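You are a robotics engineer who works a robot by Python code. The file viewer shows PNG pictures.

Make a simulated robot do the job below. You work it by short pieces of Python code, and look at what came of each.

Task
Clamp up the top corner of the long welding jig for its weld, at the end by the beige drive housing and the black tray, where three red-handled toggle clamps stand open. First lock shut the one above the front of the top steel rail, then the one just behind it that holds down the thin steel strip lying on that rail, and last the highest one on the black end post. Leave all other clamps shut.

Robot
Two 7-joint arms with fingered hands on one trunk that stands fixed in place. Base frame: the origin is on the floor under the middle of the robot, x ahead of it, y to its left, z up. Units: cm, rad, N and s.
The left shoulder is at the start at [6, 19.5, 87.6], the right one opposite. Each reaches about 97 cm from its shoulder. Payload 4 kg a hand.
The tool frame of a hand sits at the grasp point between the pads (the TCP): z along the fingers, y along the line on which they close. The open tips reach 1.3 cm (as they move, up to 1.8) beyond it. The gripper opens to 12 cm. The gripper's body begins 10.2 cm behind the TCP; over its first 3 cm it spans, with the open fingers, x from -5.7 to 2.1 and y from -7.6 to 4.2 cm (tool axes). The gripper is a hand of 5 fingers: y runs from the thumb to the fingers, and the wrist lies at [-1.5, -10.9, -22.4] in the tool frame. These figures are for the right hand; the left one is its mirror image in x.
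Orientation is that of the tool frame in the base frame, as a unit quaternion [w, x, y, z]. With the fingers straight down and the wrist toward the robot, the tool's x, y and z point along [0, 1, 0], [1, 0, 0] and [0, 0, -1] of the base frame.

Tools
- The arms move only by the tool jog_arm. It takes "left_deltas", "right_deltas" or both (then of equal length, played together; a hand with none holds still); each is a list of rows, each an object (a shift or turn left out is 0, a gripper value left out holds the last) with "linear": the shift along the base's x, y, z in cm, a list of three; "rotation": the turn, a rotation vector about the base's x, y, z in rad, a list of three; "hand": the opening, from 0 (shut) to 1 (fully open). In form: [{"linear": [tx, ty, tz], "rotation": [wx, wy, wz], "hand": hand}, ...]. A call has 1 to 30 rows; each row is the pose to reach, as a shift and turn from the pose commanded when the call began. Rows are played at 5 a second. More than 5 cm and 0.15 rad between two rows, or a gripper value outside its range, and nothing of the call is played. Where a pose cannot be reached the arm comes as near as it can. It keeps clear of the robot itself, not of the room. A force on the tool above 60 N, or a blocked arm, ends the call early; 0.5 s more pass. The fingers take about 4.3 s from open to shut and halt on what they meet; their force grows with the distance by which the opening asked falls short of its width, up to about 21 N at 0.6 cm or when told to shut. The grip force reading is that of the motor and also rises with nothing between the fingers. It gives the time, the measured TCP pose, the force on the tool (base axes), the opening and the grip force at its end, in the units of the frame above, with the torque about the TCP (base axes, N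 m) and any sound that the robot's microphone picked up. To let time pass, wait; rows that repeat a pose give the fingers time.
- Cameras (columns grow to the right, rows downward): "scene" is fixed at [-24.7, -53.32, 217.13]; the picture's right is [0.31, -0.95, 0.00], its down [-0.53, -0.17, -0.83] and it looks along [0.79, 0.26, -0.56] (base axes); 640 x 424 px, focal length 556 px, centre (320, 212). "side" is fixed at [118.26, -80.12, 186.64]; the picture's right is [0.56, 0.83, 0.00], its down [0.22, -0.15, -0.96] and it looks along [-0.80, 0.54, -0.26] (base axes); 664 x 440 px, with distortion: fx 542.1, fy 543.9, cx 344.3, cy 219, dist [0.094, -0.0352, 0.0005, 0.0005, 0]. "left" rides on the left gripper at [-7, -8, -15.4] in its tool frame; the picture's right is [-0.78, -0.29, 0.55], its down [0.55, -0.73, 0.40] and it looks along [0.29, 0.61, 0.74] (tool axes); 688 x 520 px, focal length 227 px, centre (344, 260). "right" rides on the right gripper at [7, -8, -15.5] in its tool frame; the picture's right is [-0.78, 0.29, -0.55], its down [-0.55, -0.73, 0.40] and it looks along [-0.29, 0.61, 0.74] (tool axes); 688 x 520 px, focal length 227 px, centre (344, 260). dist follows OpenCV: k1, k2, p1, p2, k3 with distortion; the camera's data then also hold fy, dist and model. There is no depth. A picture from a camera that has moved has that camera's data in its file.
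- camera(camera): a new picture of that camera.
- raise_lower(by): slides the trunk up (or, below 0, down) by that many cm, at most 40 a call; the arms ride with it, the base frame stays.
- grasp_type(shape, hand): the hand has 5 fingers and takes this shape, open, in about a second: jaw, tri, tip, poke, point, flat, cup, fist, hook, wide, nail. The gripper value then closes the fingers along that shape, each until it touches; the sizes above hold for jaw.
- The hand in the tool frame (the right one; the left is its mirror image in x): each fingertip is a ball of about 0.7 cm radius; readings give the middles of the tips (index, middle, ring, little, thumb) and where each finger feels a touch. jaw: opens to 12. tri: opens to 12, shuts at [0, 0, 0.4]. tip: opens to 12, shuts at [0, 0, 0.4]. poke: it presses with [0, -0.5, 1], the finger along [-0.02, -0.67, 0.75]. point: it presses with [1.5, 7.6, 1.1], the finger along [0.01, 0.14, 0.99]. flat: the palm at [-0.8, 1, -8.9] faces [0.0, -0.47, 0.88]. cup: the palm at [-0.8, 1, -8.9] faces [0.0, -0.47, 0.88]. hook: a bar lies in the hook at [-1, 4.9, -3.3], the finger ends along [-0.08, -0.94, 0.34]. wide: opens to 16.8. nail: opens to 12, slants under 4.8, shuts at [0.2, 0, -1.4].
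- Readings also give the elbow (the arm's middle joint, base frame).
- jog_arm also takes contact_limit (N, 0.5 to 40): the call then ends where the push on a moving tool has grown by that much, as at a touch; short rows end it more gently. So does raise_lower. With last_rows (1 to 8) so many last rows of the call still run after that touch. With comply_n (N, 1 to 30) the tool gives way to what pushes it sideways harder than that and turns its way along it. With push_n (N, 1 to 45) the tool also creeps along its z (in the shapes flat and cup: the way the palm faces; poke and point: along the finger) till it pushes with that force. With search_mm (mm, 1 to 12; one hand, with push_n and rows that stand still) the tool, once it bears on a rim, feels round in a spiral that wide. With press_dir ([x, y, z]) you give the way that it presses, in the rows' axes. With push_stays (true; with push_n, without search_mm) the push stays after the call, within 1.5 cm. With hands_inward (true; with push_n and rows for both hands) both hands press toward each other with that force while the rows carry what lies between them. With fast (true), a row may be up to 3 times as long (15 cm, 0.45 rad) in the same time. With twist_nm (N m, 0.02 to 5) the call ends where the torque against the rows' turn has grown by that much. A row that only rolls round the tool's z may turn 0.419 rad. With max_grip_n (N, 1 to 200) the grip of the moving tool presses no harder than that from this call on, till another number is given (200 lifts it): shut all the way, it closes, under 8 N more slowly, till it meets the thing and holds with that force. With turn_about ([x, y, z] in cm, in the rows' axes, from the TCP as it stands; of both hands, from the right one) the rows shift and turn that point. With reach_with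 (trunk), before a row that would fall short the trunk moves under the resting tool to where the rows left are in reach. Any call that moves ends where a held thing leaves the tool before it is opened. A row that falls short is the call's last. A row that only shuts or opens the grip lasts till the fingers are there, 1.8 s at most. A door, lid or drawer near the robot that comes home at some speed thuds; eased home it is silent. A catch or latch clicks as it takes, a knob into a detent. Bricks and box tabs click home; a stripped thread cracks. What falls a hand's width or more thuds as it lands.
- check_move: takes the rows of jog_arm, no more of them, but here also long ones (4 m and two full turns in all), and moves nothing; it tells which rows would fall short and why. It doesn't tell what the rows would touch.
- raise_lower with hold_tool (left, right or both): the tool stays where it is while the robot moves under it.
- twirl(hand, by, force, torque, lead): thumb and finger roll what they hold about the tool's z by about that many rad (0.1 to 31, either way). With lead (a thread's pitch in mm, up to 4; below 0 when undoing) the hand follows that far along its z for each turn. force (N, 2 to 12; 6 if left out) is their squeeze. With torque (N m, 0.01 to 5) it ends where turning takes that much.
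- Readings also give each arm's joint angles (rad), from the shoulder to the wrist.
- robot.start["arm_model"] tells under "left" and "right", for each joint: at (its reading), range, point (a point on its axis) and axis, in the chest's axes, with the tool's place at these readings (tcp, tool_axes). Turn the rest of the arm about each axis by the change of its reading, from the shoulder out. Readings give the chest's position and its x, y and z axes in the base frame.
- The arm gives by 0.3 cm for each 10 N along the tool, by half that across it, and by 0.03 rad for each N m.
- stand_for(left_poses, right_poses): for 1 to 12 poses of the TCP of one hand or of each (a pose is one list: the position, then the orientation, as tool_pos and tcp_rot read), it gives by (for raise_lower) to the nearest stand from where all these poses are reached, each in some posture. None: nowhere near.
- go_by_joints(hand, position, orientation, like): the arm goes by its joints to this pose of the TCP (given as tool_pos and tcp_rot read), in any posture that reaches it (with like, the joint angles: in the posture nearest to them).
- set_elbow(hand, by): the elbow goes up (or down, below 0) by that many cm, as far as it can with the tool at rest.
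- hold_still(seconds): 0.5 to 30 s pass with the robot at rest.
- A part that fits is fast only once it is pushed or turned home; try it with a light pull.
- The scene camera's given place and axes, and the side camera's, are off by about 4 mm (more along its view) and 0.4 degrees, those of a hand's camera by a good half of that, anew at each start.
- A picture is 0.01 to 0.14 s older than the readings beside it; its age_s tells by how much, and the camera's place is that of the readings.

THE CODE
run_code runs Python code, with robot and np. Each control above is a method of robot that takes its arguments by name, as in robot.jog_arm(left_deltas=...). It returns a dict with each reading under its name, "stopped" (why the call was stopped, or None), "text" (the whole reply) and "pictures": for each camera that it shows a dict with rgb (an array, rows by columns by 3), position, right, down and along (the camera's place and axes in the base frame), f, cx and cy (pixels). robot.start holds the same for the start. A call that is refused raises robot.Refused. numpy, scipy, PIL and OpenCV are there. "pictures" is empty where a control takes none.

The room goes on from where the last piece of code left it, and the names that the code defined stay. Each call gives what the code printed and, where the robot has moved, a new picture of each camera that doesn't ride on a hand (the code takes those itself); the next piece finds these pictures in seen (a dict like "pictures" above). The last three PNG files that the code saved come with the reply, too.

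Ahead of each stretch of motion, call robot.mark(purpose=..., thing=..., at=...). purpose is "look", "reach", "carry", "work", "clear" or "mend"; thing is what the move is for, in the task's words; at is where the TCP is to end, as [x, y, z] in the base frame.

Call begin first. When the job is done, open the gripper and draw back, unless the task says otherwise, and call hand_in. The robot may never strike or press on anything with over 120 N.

Request:
begin()

```text
The code runs in /workdir/runs/start0.
clock: 0.0
left_tool_pos: [57.81, 19.5, 123.54]
left_tcp_rot: [-0.001, 0.707, 0.707, 0.0]
left_ft_force: [-0.8, -0.4, -0.5]
left_torque: [0.0, 0.02, 0.01]
left_opening: 11.96
left_finger_force: 0.1
left_shape: jaw
left_fingertips: [[-0.57, 6.72, 0.45], [1.11, 6.73, 0.55], [2.76, 6.78, -0.01], [4.33, 6.94, -1.85], [0.0, -6.78, 0.26]]
left_joint angles: [-0.419, 0.429, 0.298, 0.602, -0.756, 1.679, 0.288]
left_elbow: [21.97, 22.43, 119.18]
right_tool_pos: [45.55, -19.5, 123.7]
right_tcp_rot: [-0.001, 0.707, 0.707, -0.001]
right_ft_force: [0.6, 0.5, 0.5]
right_torque: [-0.01, 0.01, -0.01]
right_opening: 11.95
right_finger_force: 0.1
right_shape: jaw
right_fingertips: [[0.66, 6.71, 0.44], [-1.11, 6.73, 0.53], [-2.74, 6.84, 0.0], [-4.28, 6.92, -1.83], [0.02, -6.68, 0.15]]
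right_joint angles: [-0.33, -0.002, 0.4, 1.192, -0.649, 1.602, 0.473]
right_elbow: [8.76, -29.1, 121.42]
trunk travel left (down, up): [-29.8, 29.2]
chest position: [0.04, -0.01, 87.51]
chest axes: [[1.0, 0.0, -0.0014], [0.0, 1.0, 0.0001], [0.0014, -0.0001, 1.0]]
at 0 s; pictures: scene, side
```

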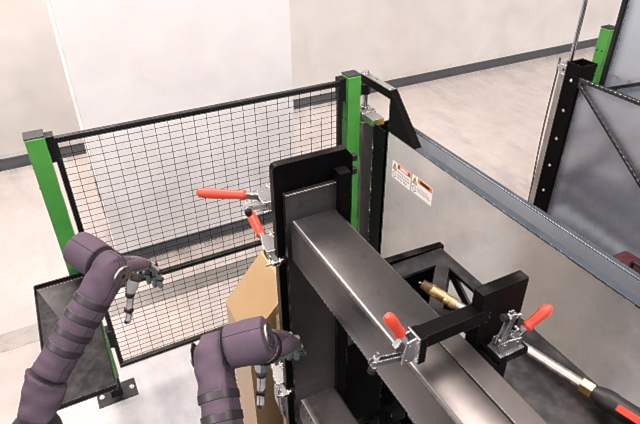

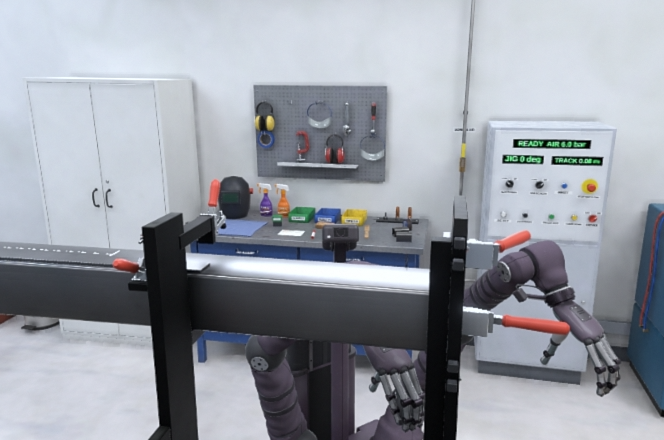

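```python
from PIL import Image
import os
print(robot.start.keys())
print(robot.start['arm_model'])
P={}
for c in ['scene','side','left','right']:
    r=robot.camera(camera=c); p=r['pictures'][c]; P[c]=p
    print(c,{k:v for k,v in p.items() if k!='rgb'})
    Image.fromarray(p['rgb']).save(f'{c}0.png')
def crop(p,box,s,name):
    im=Image.fromarray(p['rgb']).crop(box); im=im.resize((im.width*s,im.height*s),Image.BICUBIC); im.save(name)
crop(P['left'],(0,0,688,520),2,'a.png')
crop(P['right'],(0,0,688,520),2,'b.png')
crop(P['scene'],(0,0,640,424),2,'c.png')
print(os.getcwd())
```

```text
dict_keys(['stopped', 'text', 'clock', 'left_tool_pos', 'left_tcp_rot', 'left_ft_force', 'left_torque', 'left_opening', 'left_finger_force', 'left_shape', 'left_fingertips', 'left_joint angles', 'left_elbow', 'right_tool_pos', 'right_tcp_rot', 'right_ft_force', 'right_torque', 'right_opening', 'right_finger_force', 'right_shape', 'right_fingertips', 'right_joint angles', 'right_elbow', 'trunk travel left (down, up)', 'chest position', 'chest axes', 'pictures', 'arm_model'])
{'left': {'at': [-0.41801, 0.42883, 0.29828, 0.60284, -0.7559, 1.67953, 0.2878], 'range': [[-2.25147, 2.25147], [-1.46608, 2.05949], [-2.56563, 2.56563], [0.03491, 2.56563], [-2.86234, 2.86234], [-2.00713, 2.00713], [-3.00197, 3.00197]], 'point': [[5.9, 13.77, -15.58], [5.88, 19.48, 0.03], [9.88, 21.1, 9.68], [21.77, 22.17, 31.59], [28.35, 21.54, 41.52], [46.53, 20.98, 58.54], [50.75, 20.98, 52.96]], 'axis': [[-0.0013, 0.343, 0.9393], [0.4064, 0.8584, -0.3129], [-0.3788, -0.1534, -0.9127], [0.6328, 0.6767, -0.3764], [-0.6949, 0.2819, -0.6616], [0.2262, 0.959, 0.171], [-0.6032, 0.0, 0.7976]], 'slides': [False, False, False, False, False, False, False], 'tcp': [57.43, 19.48, 36.19], 'tool_axes': [[-0.0002, 1.0, -0.0002],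 [1.0, 0.0002, 0.0017], [0.0017, -0.0002, -1.0]]}, 'right': {'at': [-0.33039, -0.00192, 0.39985, 1.19276, -0.65014, 1.60204, 0.47264], 'range': [[-2.25147, 2.25147], [-1.46608, 2.05949], [-2.56563, 2.56563], [0.03491, 2.56563], [-2.86234, 2.86234], [-2.00713, 2.00713], [-3.00197, 3.00197]], 'point': [[5.9, -13.76, -15.57], [5.88, -19.45, 0.04], [5.85, -23.08, 9.97], [8.57, -29.19, 34.0], [15.35, -26.11, 43.32], [34.33, -20.94, 58.61], [38.55, -20.94, 53.03]], 'axis': [[0.0013, 0.3428, -0.9394], [-0.3249, 0.8886, 0.3238], [-0.0031, -0.3434, 0.9392], [-0.6674, 0.7002, 0.2537], [0.691, 0.4551, 0.5616], [-0.3631, 0.8903, -0.2747], [0.6032, 0.0, -0.7976]], 'slides': [False, False, False, False, False, False, False], 'tcp': [45.23, -19.44, 36.26], 'tool_axes': [[0.0, 1.0, -0.0001], [1.0, 0.0, 0.0017], [0.0017, -0.0001, -1.0]]}}
scene {'position': array([-24.7 , -53.32, 217.13]), 'right': array([ 0.3106, -0.9505,  0.    ]), 'down': array([-0.5327, -0.1741, -0.8282]), 'along': array([ 0.7872,  0.2572, -0.5604]), 'f': 556.5, 'cx': 320.0, 'cy': 212.0, 'age_s': 0.078}
side {'position': array([118.26, -80.12, 186.64]), 'right': array([0.555 , 0.8318, 0.    ]), 'down': array([ 0.2184, -0.1457, -0.9649]), 'along': array([-0.8027,  0.5355, -0.2625]), 'f': 542.1, 'cx': 344.3, 'cy': 219.0, 'fy': 543.9, 'dist': array([ 0.094 , -0.0352,  0.0005,  0.0005,  0.    ]), 'model': 'radial', 'age_s': 0.082}
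left {'position': array([ 49.75,  12.52, 138.86]), 'right': array([-0.293 , -0.7844, -0.5467]), 'down': array([-0.7353,  0.5504, -0.3957]), 'along': array([ 0.6112,  0.2861, -0.738 ]), 'f': 226.6, 'cx': 344.0, 'cy': 260.0, 'age_s': 0.08}
right {'position': array([ 37.73, -12.55, 139.07]), 'right': array([ 0.2914, -0.7847,  0.547 ]), 'down': array([-0.7344, -0.5499, -0.3977]), 'along': array([ 0.6129, -0.2858, -0.7366]), 'f': 226.6, 'cx': 344.0, 'cy': 260.0, 'age_s': 0.091}
/workdir/runs/start0
at 0 s; pictures: a.png, b.png, c.png
```

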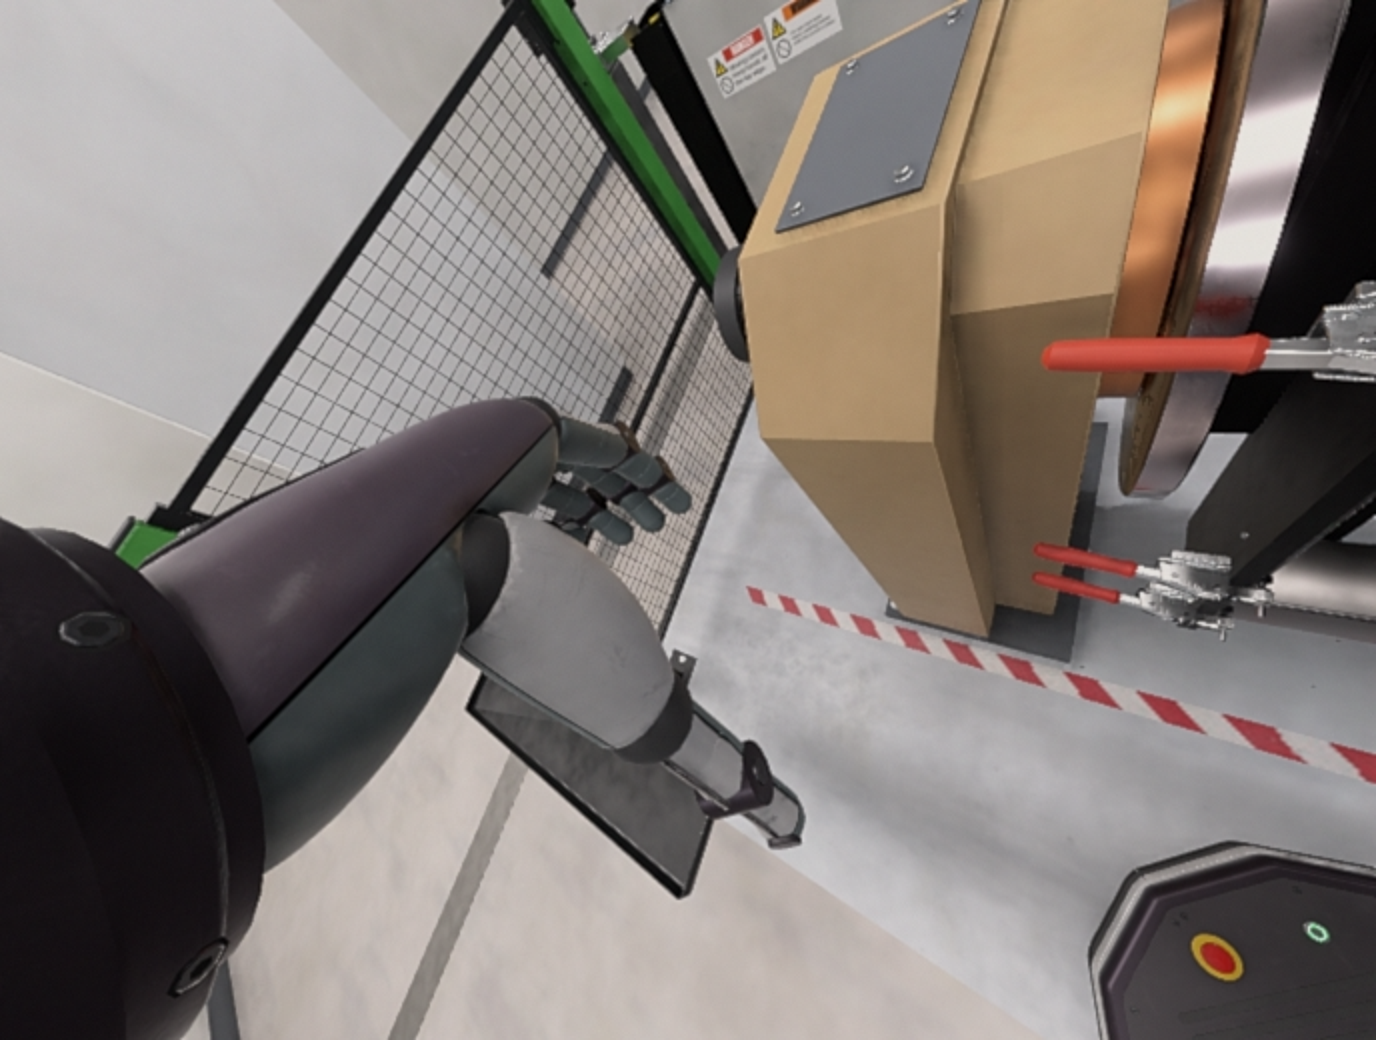

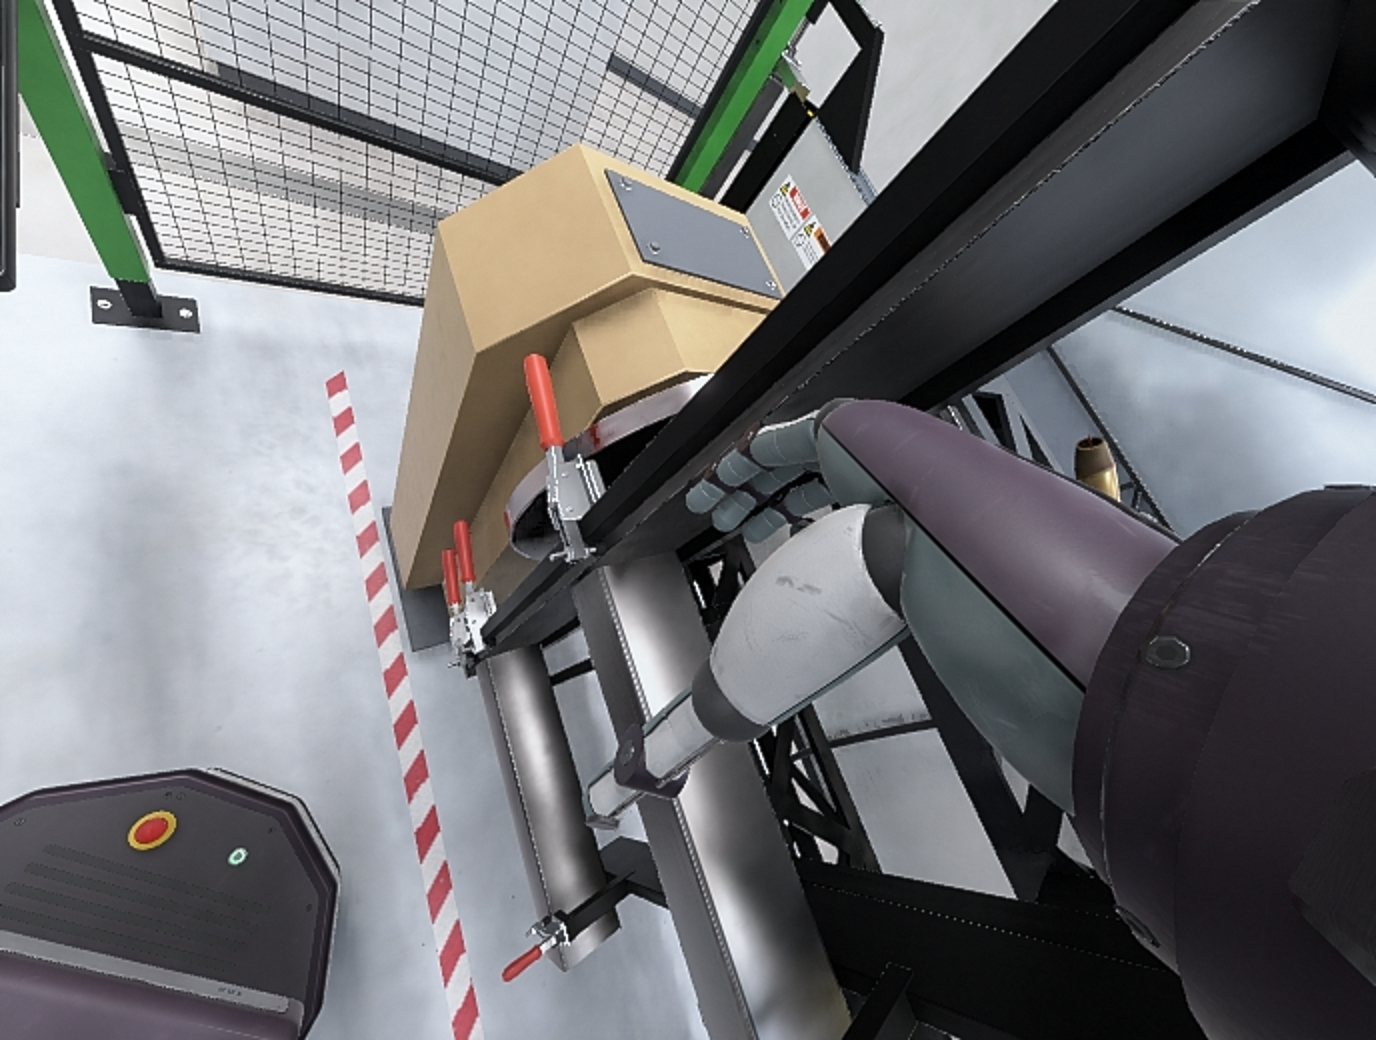

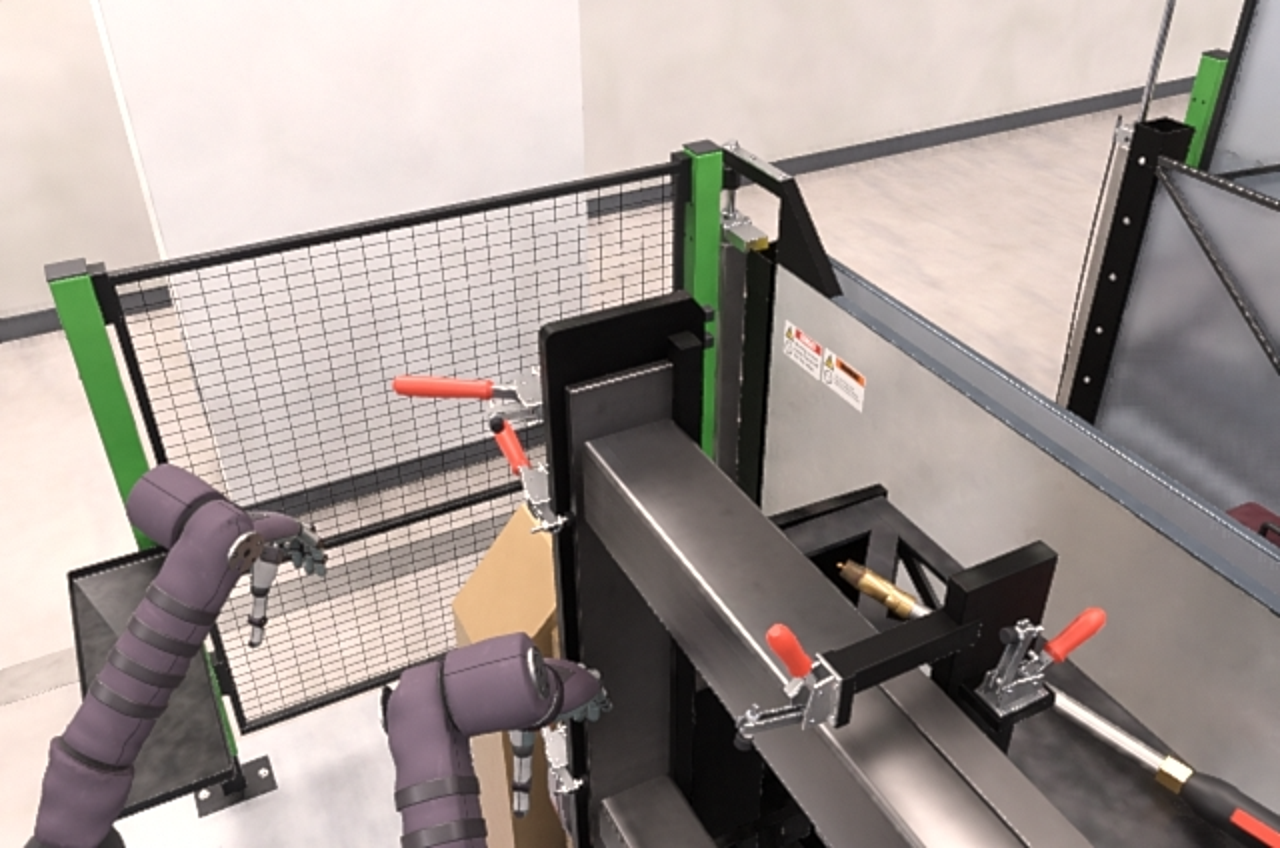

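```python
crop(P['scene'],(350,260,570,400),6,'a.png')
crop(P['scene'],(180,150,320,290),8,'b.png')
crop(P['side'],(0,120,664,440),2,'c.png')
```

```text
at 0 s; pictures: a.png, b.png, c.png
```

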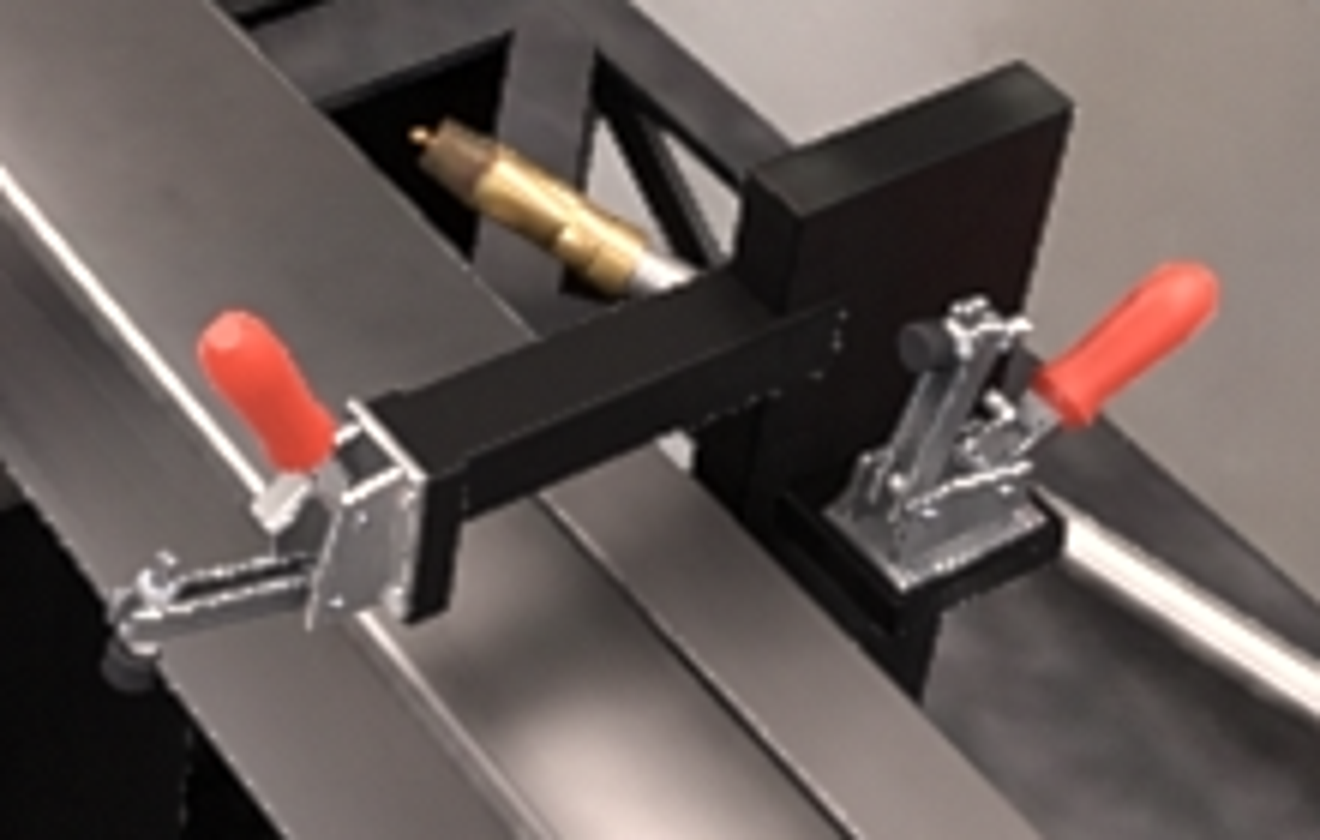

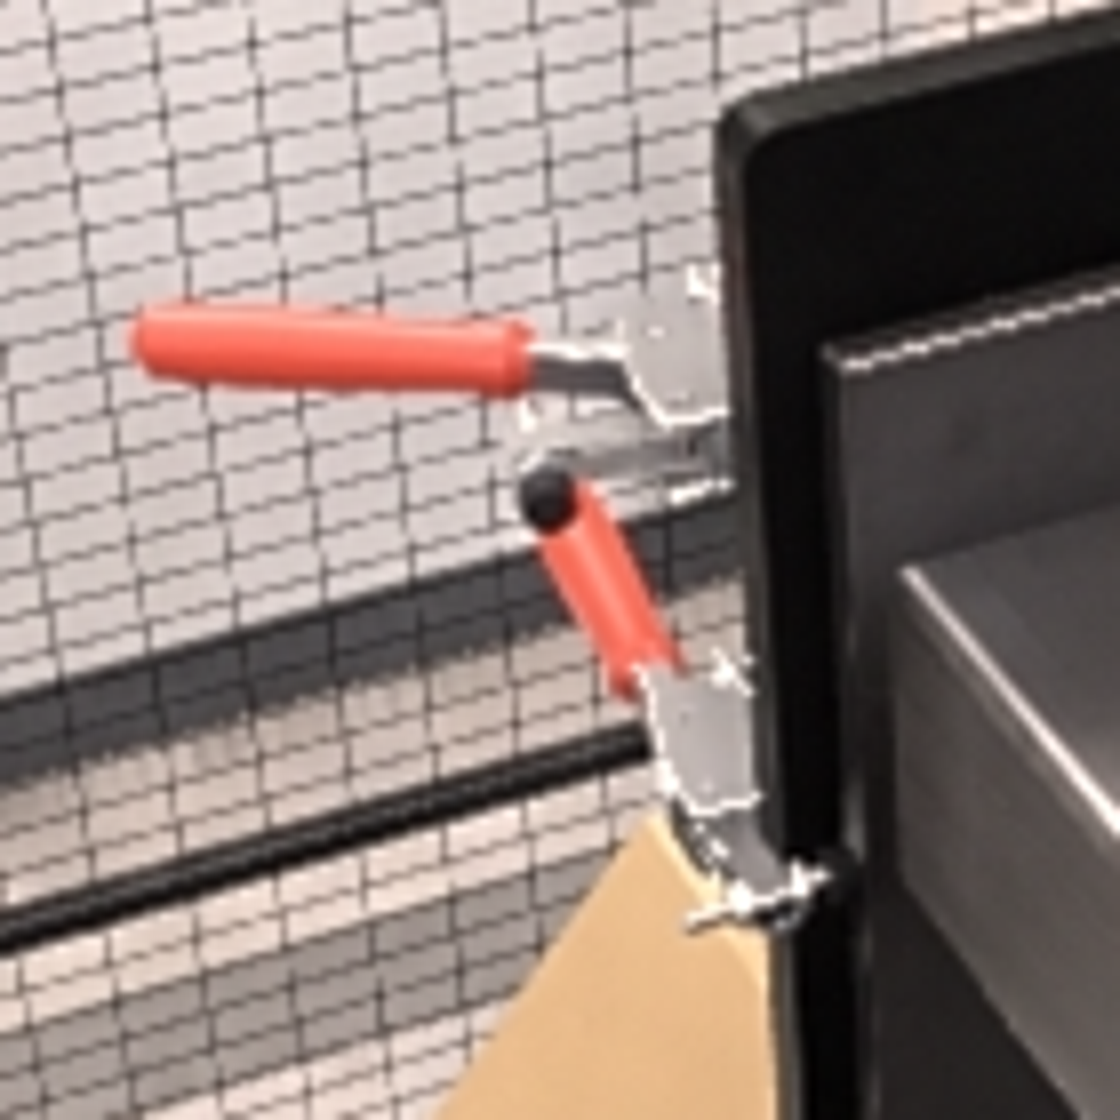

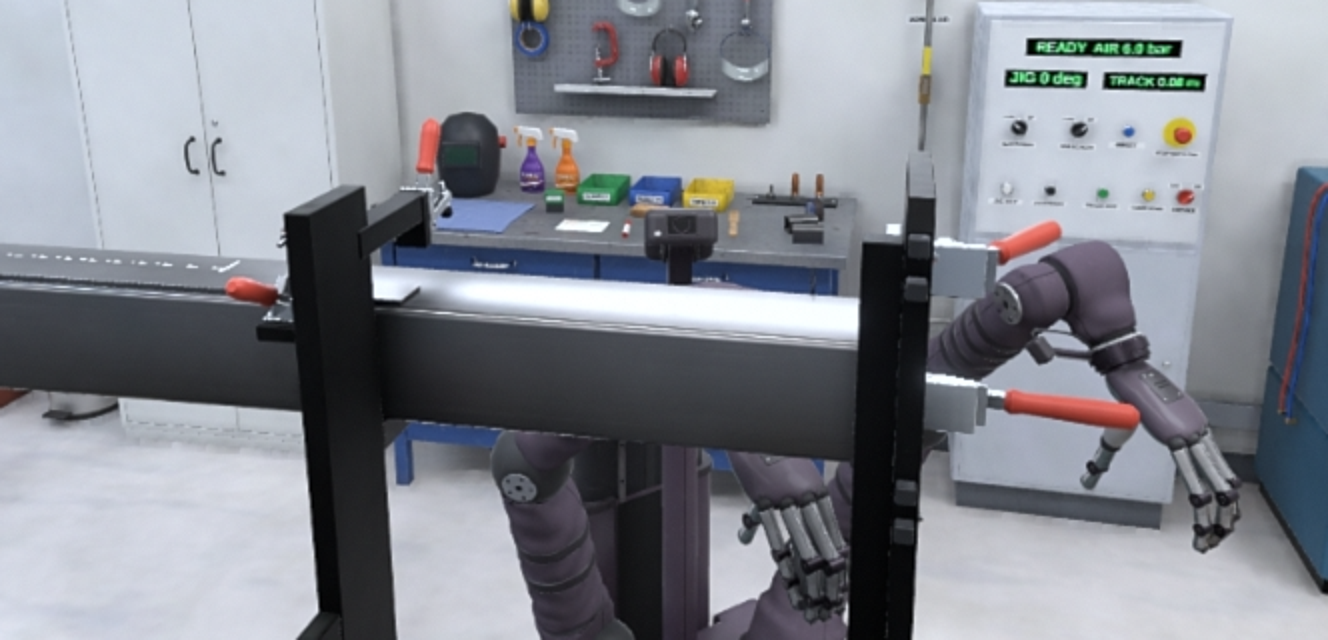

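```python
import cv2
from PIL import ImageDraw
def avg(c,n=6):
    ps=[robot.camera(camera=c)['pictures'][c] for i in range(n)]
    p=dict(ps[-1]); p['rgb']=np.mean([q['rgb'].astype(float) for q in ps],0).round().astype(np.uint8); return p
def grid(p,box,s,name,step=10,pts=None,gamma=1.0):
    a=p['rgb']
    if gamma!=1: a=(255*(a/255.)**gamma).astype(np.uint8)
    im=Image.fromarray(a).crop(box); im=im.resize((im.width*s,im.height*s),Image.LANCZOS)
    d=ImageDraw.Draw(im)
    for x in range((box[0]//step+1)*step,box[2],step):
        X=(x-box[0]+.5)*s; d.line([(X,0),(X,8)],fill=(255,255,0)); d.text((X+2,8),str(x),fill=(0,255,0))
        for y in range((box[1]//step+1)*step,box[3],step):
            Y=(y-box[1]+.5)*s; d.ellipse([X-1,Y-1,X+1,Y+1],fill=(0,255,255))
    for y in range((box[1]//step+1)*step,box[3],step):
        Y=(y-box[1]+.5)*s; d.line([(0,Y),(8,Y)],fill=(255,255,0)); d.text((10,Y-5),str(y),fill=(0,255,0))
    if pts is not None:
        for q in pts:
            u,v=proj(p,q); X=(u-box[0]+.5)*s;Y=(v-box[1]+.5)*s
            d.ellipse([X-3,Y-3,X+3,Y+3],outline=(0,0,255),fill=(255,255,0))
    im.save(name)
def ray(p,u,v):
    K=np.array([[p['f'],0,p['cx']],[0,p.get('fy',p['f']),p['cy']],[0,0,1.]])
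    x,y=cv2.undistortPoints(np.array([[[u,v]]],float),K,np.array(p.get('dist',np.zeros(5)),float))[0,0]
    d=x*np.array(p['right'])+y*np.array(p['down'])+np.array(p['along']); return np.array(p['position']),d/np.linalg.norm(d)
def proj(p,X):
    d=np.array(X,float)-p['position']; c=np.array([d@p['right'],d@p['down'],d@p['along']])
    K=np.array([[p['f'],0,p['cx']],[0,p.get('fy',p['f']),p['cy']],[0,0,1.]])
    return cv2.projectPoints(c.reshape(1,1,3),np.zeros(3),np.zeros(3),K,np.array(p.get('dist',np.zeros(5)),float))[0].ravel()
def tri(*obs):
    A=np.zeros((3,3));b=np.zeros(3);R=[]
    for p,u,v in obs:
        o,d=ray(p,u,v);M=np.eye(3)-np.outer(d,d);A+=M;b+=M@o;R.append((o,M))
    X=np.linalg.solve(A,b); return X.round(2),[round(float(np.linalg.norm(M@(X-o))),2) for o,M in R]
def onplane(p,u,v,ax,val):
    o,d=ray(p,u,v); return (o+d*(val-o[ax])/d[ax]).round(2)
S0=avg('scene');D0=avg('side');L0=avg('left');R0=avg('right')
print(robot.camera(camera='scene')['text'])
grid(D0,(100,165,240,305),8,'a.png',gamma=.7)
grid(D0,(420,190,590,360),7,'b.png',gamma=.7)
grid(S0,(360,290,460,390),11,'c.png',gamma=.8)
```

```text
taken
at 0 s; pictures: a.png, b.png, c.png
```

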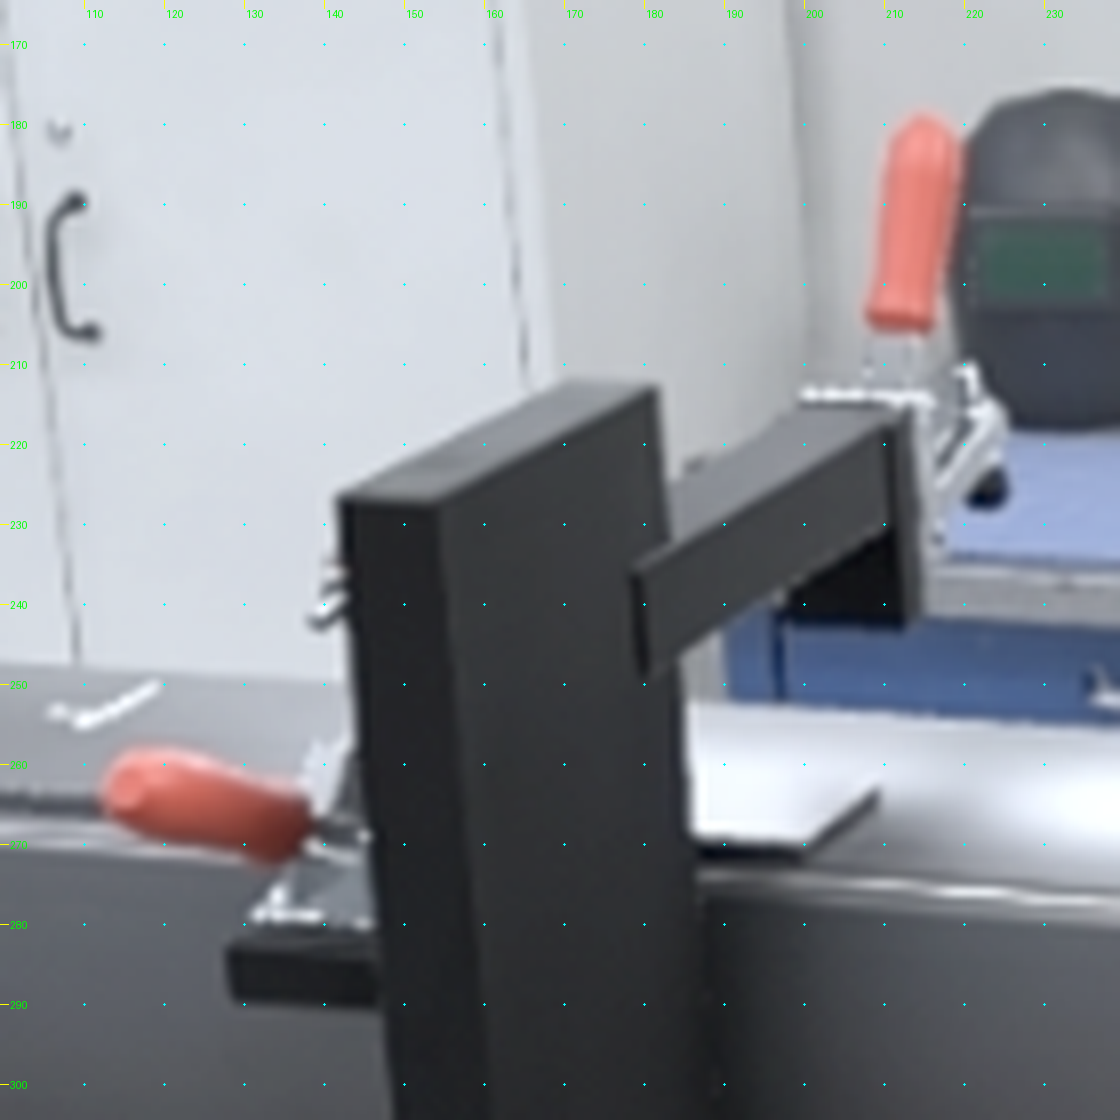

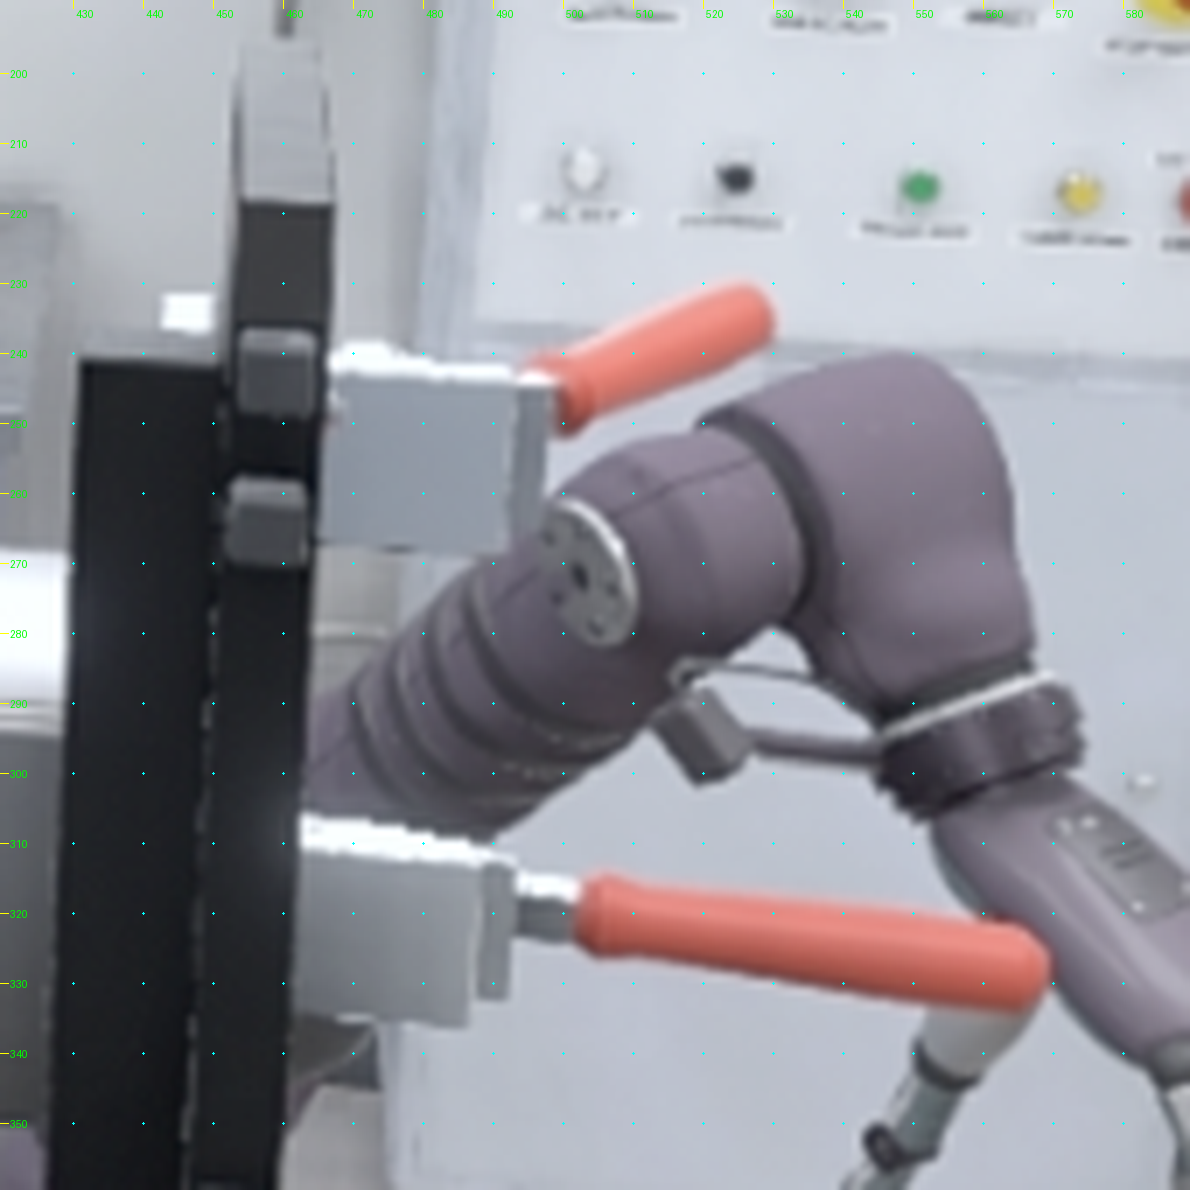

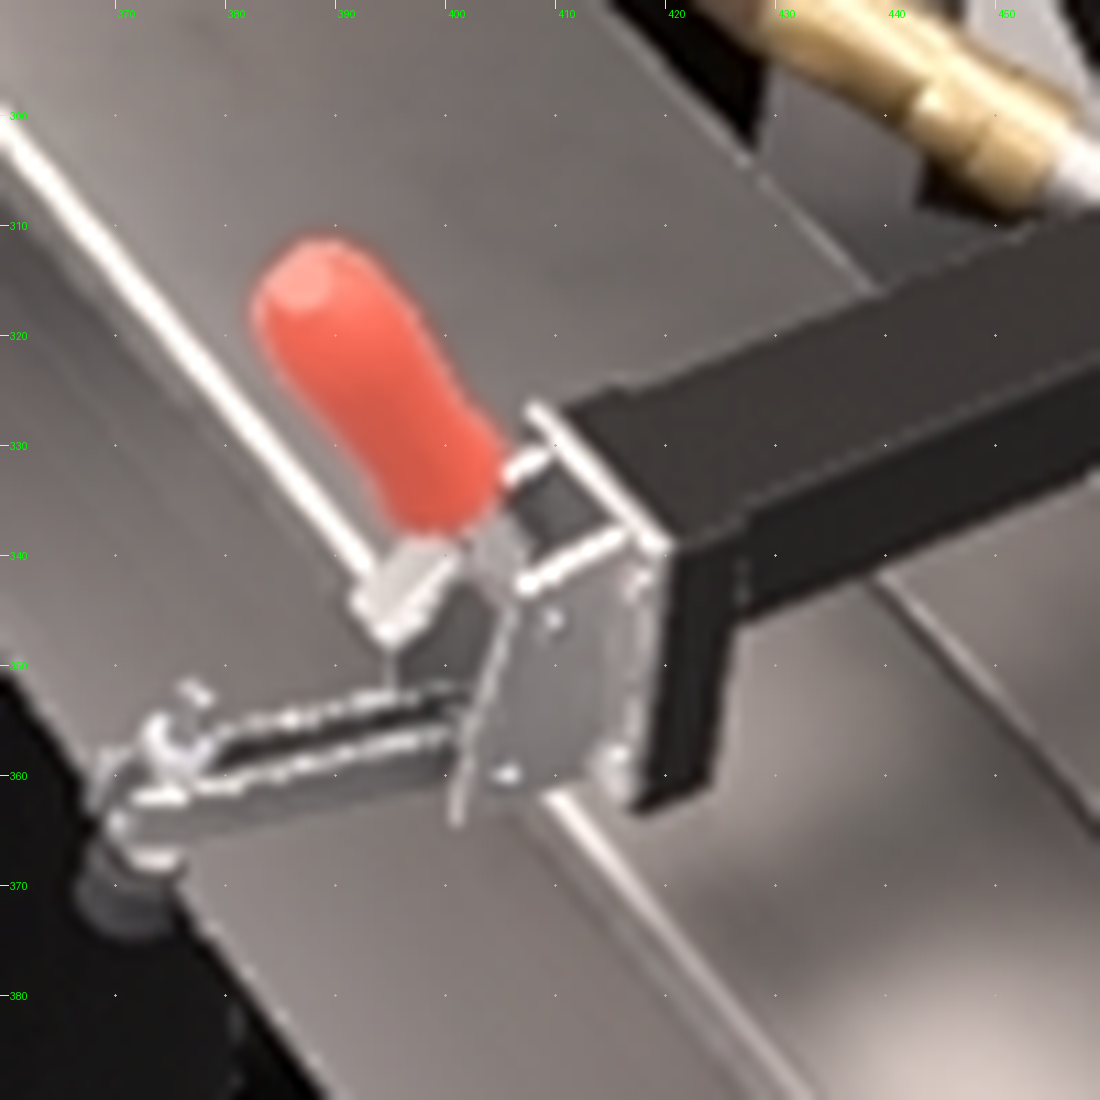

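```python
grid(S0,(465,260,565,370),11,'a.png',gamma=.7)
grid(S0,(185,140,365,280),7,'b.png',gamma=.7)
grid(R0,(240,440,310,500),16,'c.png',gamma=.8)
T=lambda s,d:tri((S0,*s),(D0,*d))
print('c1 tip',T((386.7,315),(215,179.5)))
print('c1 grip base',T((399.5,332.5),(212,205)))
print('c1 pad',T((371.5,371),(223,225.5)))
print('c2 tip',T((550.5,306.5),(114.5,263.5)))
print('c2 base',T((526,326.5),(135,268)))
print('c3 tip',T((197,192),(527,234)))
print('c3 base',T((244.5,194.5),(498,246)))
print('c4 base',T((260,234.5),(504,320.5)))
print('post top',T((520,270),(154.5,227.5)),T((528.5,277),(142,226.5)),T((473.5,288),(181.5,213)),T((483,296),(170.5,212)))
```

```text
c1 tip (array([ 25.3 , -45.83, 167.84]), [0.19, 0.19])
c1 grip base (array([ 27.  , -47.37, 163.66]), [0.11, 0.11])
c1 pad (array([ 23.98, -44.56, 158.68]), [0.0, 0.0])
c2 tip (array([ 41.45, -66.71, 160.94]), [0.08, 0.08])
c2 base (array([ 38.61, -63.7 , 158.76]), [0.04, 0.04])
c3 tip (array([ 57.79,  -0.31, 157.97]), [0.18, 0.18])
c3 base (array([ 59.66,  -9.92, 158.03]), [0.07, 0.07])
c4 base (array([ 62.97, -11.07, 146.07]), [0.06, 0.06])
post top (array([ 42.65, -61.48, 165.49]), [0.03, 0.03]) (array([ 41.34, -62.72, 165.54]), [0.04, 0.04]) (array([ 36.61, -55.65, 165.47]), [0.13, 0.13]) (array([ 35.33, -56.98, 165.52]), [0.09, 0.09])
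at 0 s; pictures: a.png, b.png, c.png
```

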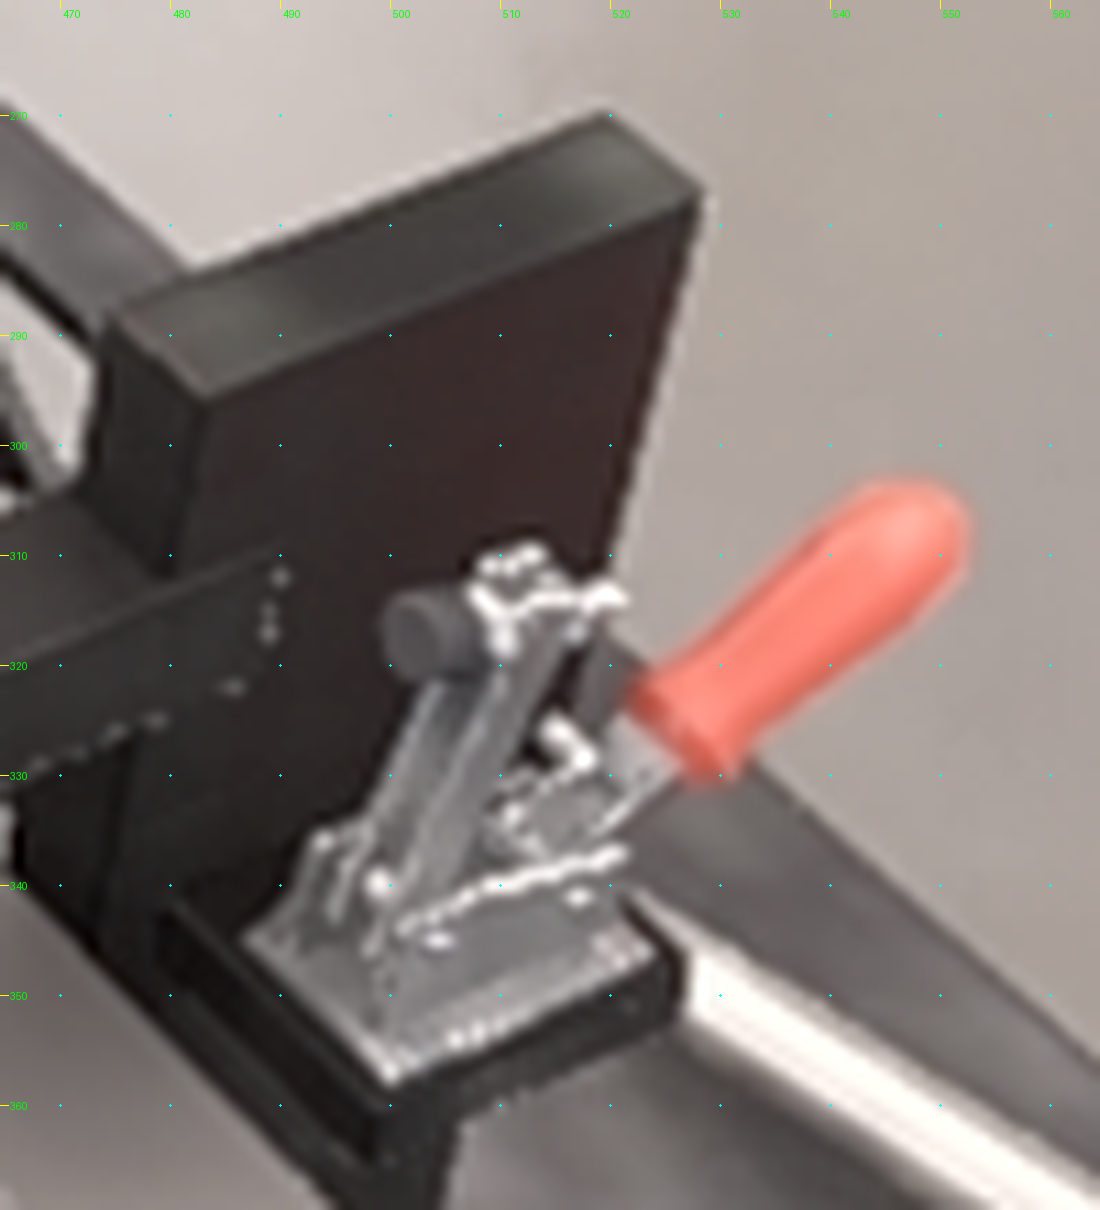

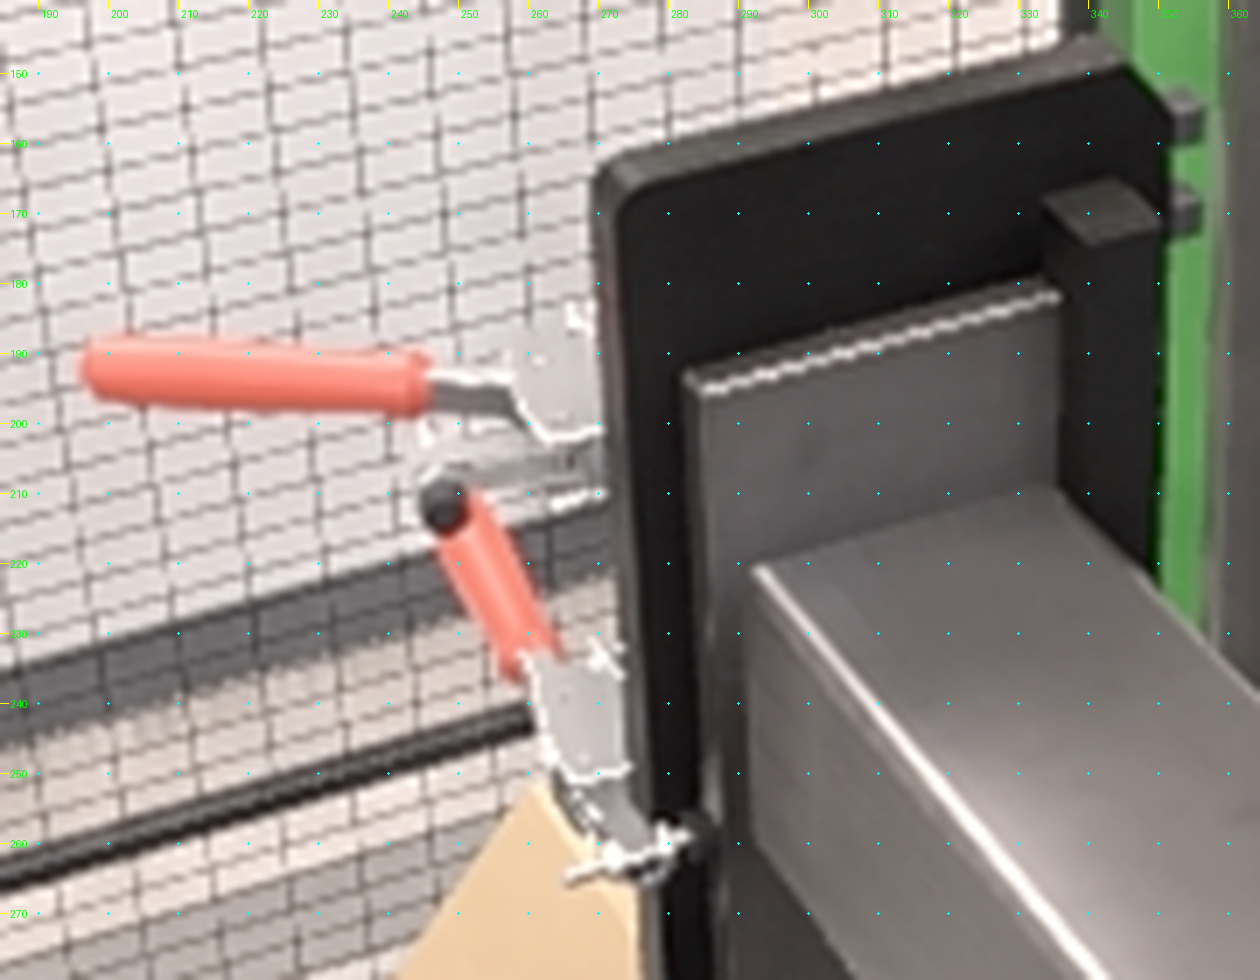

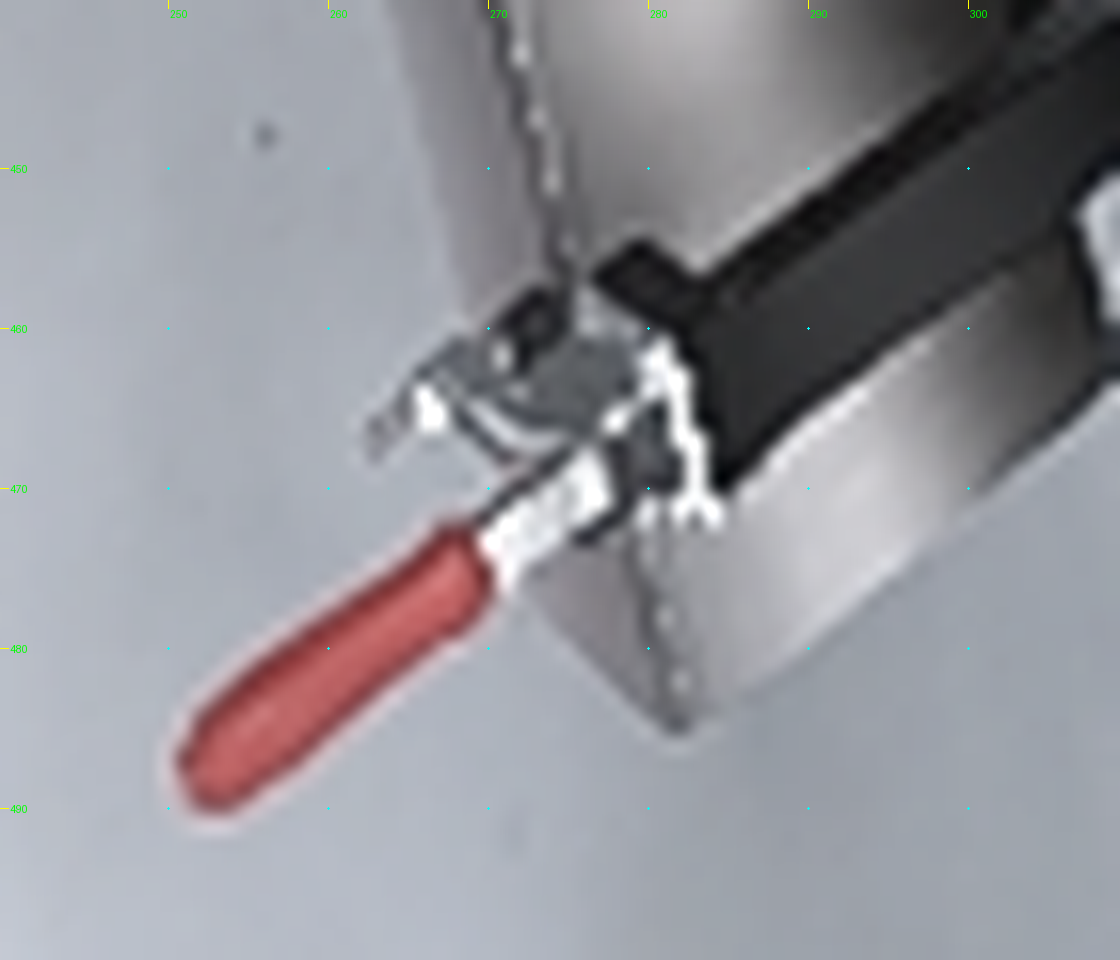

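```python
# rail direction from the front top edge
for z in [154.5]:
    e1=onplane(S0,293.3,221,2,z);e2=onplane(S0,393,341,2,z); d=e1-e2; print(e1,e2,np.degrees(np.arctan2(d[1],d[0])))
e1=onplane(S0,285,195.3,2,160);e2=onplane(S0,335,182,2,160); d=e2-e1; print(e1,e2,np.degrees(np.arctan2(d[1],d[0])))
e1=onplane(D0,190,274.3,2,154.5);e2=onplane(D0,425,291,2,154.5); d=e2-e1; print(e1,e2,np.degrees(np.arctan2(d[1],d[0])))
th=np.radians(-44)
A=np.array([np.cos(th),np.sin(th),0]);B=np.array([-np.sin(th),np.cos(th),0]);Z=np.array([0,0,1.])
MJ=np.array([A,B,Z])
J=lambda X:(MJ@np.array(X,float)).round(2)
W=lambda j:MJ.T@np.array(j,float)
def onJ(p,u,v,ax,val):
    o,d=ray(p,u,v);o=MJ@o;d=MJ@d; return (o+d*(val-o[ax])/d[ax]).round(2)
TJ=lambda s,d:(J(T(s,d)[0]),T(s,d)[1][0])
print('c1 tip',TJ((386.7,315),(215,179.5)))
print('c1 grip base',TJ((399.5,332.5),(212,205)))
print('c1 pad',TJ((371.5,371),(223,225.5)))
print('c1 plate corners',TJ((408,326.5),(215.5,214.3)),TJ((420,339),(200,213.7)))
print('c2 tip',TJ((550,306.5),(114.5,263.5)))
print('c2 base',TJ((526,326.5),(135,268)))
print('c2 plate corner',TJ((527,346.5),(127.7,282.5)))
print('c3 tip',TJ((197,192),(527,234)))
print('c3 base',TJ((244.5,194.5),(498,246)))
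print('c4 base',TJ((260,234.5),(504,320.5)))
print('c4 tip',onJ(D0,569,328,2,146.07),onJ(D0,503,320.3,2,146.07))
print('post top',TJ((520,270),(154.5,227.5)),TJ((528.5,277),(142,226.5)),TJ((473.5,288),(181.5,213)),TJ((483,296),(170.5,212)))
print('cams',J(S0['position']),J(D0['position']))
print('hands',J(robot.start['left_tool_pos']),J(robot.start['right_tool_pos']),'shoulders',J([6,19.5,87.6]),J([6,-19.5,87.6]))
print('c5 tip',J(tri((L0,521,177),(R0,267.5,178))[0]),tri((L0,521,177),(R0,267.5,178)),'base',J(tri((L0,632,176),(R0,276,222.5))[0]))
grid(R0,(235,165,325,295),9,'a.png',gamma=.8)
grid(L0,(500,120,688,330),6,'b.png',gamma=.8)
```

```text
[ 58.66 -20.58 154.5 ] [ 33.94 -45.65 154.5 ] 45.40275542337266
[ 58.9  -18.95 160.  ] [ 66.61 -26.63 160.  ] -44.88831246210203
[ 34.52 -54.58 154.5 ] [ 61.22 -27.37 154.5 ] 45.5420140212584
c1 tip (array([ 50.04, -15.39, 167.84]), 0.19)
c1 grip base (array([ 52.33, -15.32, 163.66]), 0.11)
c1 pad (array([ 48.2 , -15.4 , 158.68]), 0.0)
c1 plate corners (array([ 54.62, -13.93, 162.55]), 0.05) (array([ 54.7 , -16.63, 162.59]), 0.04)
c2 tip (array([ 76.12, -19.18, 160.93]), 0.11)
c2 base (array([ 72.02, -19.  , 158.76]), 0.04)
c2 plate corner (array([ 71.58, -20.53, 156.26]), 0.09)
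c3 tip (array([ 41.79,  39.92, 157.97]), 0.18)
c3 base (array([ 49.81,  34.31, 158.03]), 0.07)
c4 base (array([ 52.99,  35.78, 146.07]), 0.06)
c4 tip [ 53.6   45.79 146.07] [ 52.84  35.68 146.07]
post top (array([ 73.39, -14.6 , 165.49]), 0.03) (array([ 73.31, -16.4 , 165.54]), 0.04) (array([ 64.99, -14.6 , 165.47]), 0.13) (array([ 65.  , -16.45, 165.52]), 0.09)
cams [ 19.27 -55.51 217.13] [140.73  24.52 186.64]
hands [ 28.04  54.19 123.54] [ 46.31  17.61 123.7 ] shoulders [-9.23 18.2  87.6 ] [17.86 -9.86 87.6 ]
c5 tip [ 54.58  45.98 105.53] (array([ 71.2 ,  -4.84, 105.53]), [0.15, 0.15]) base [ 52.83  35.9  106.2 ]
at 0 s; pictures: a.png, b.png
```

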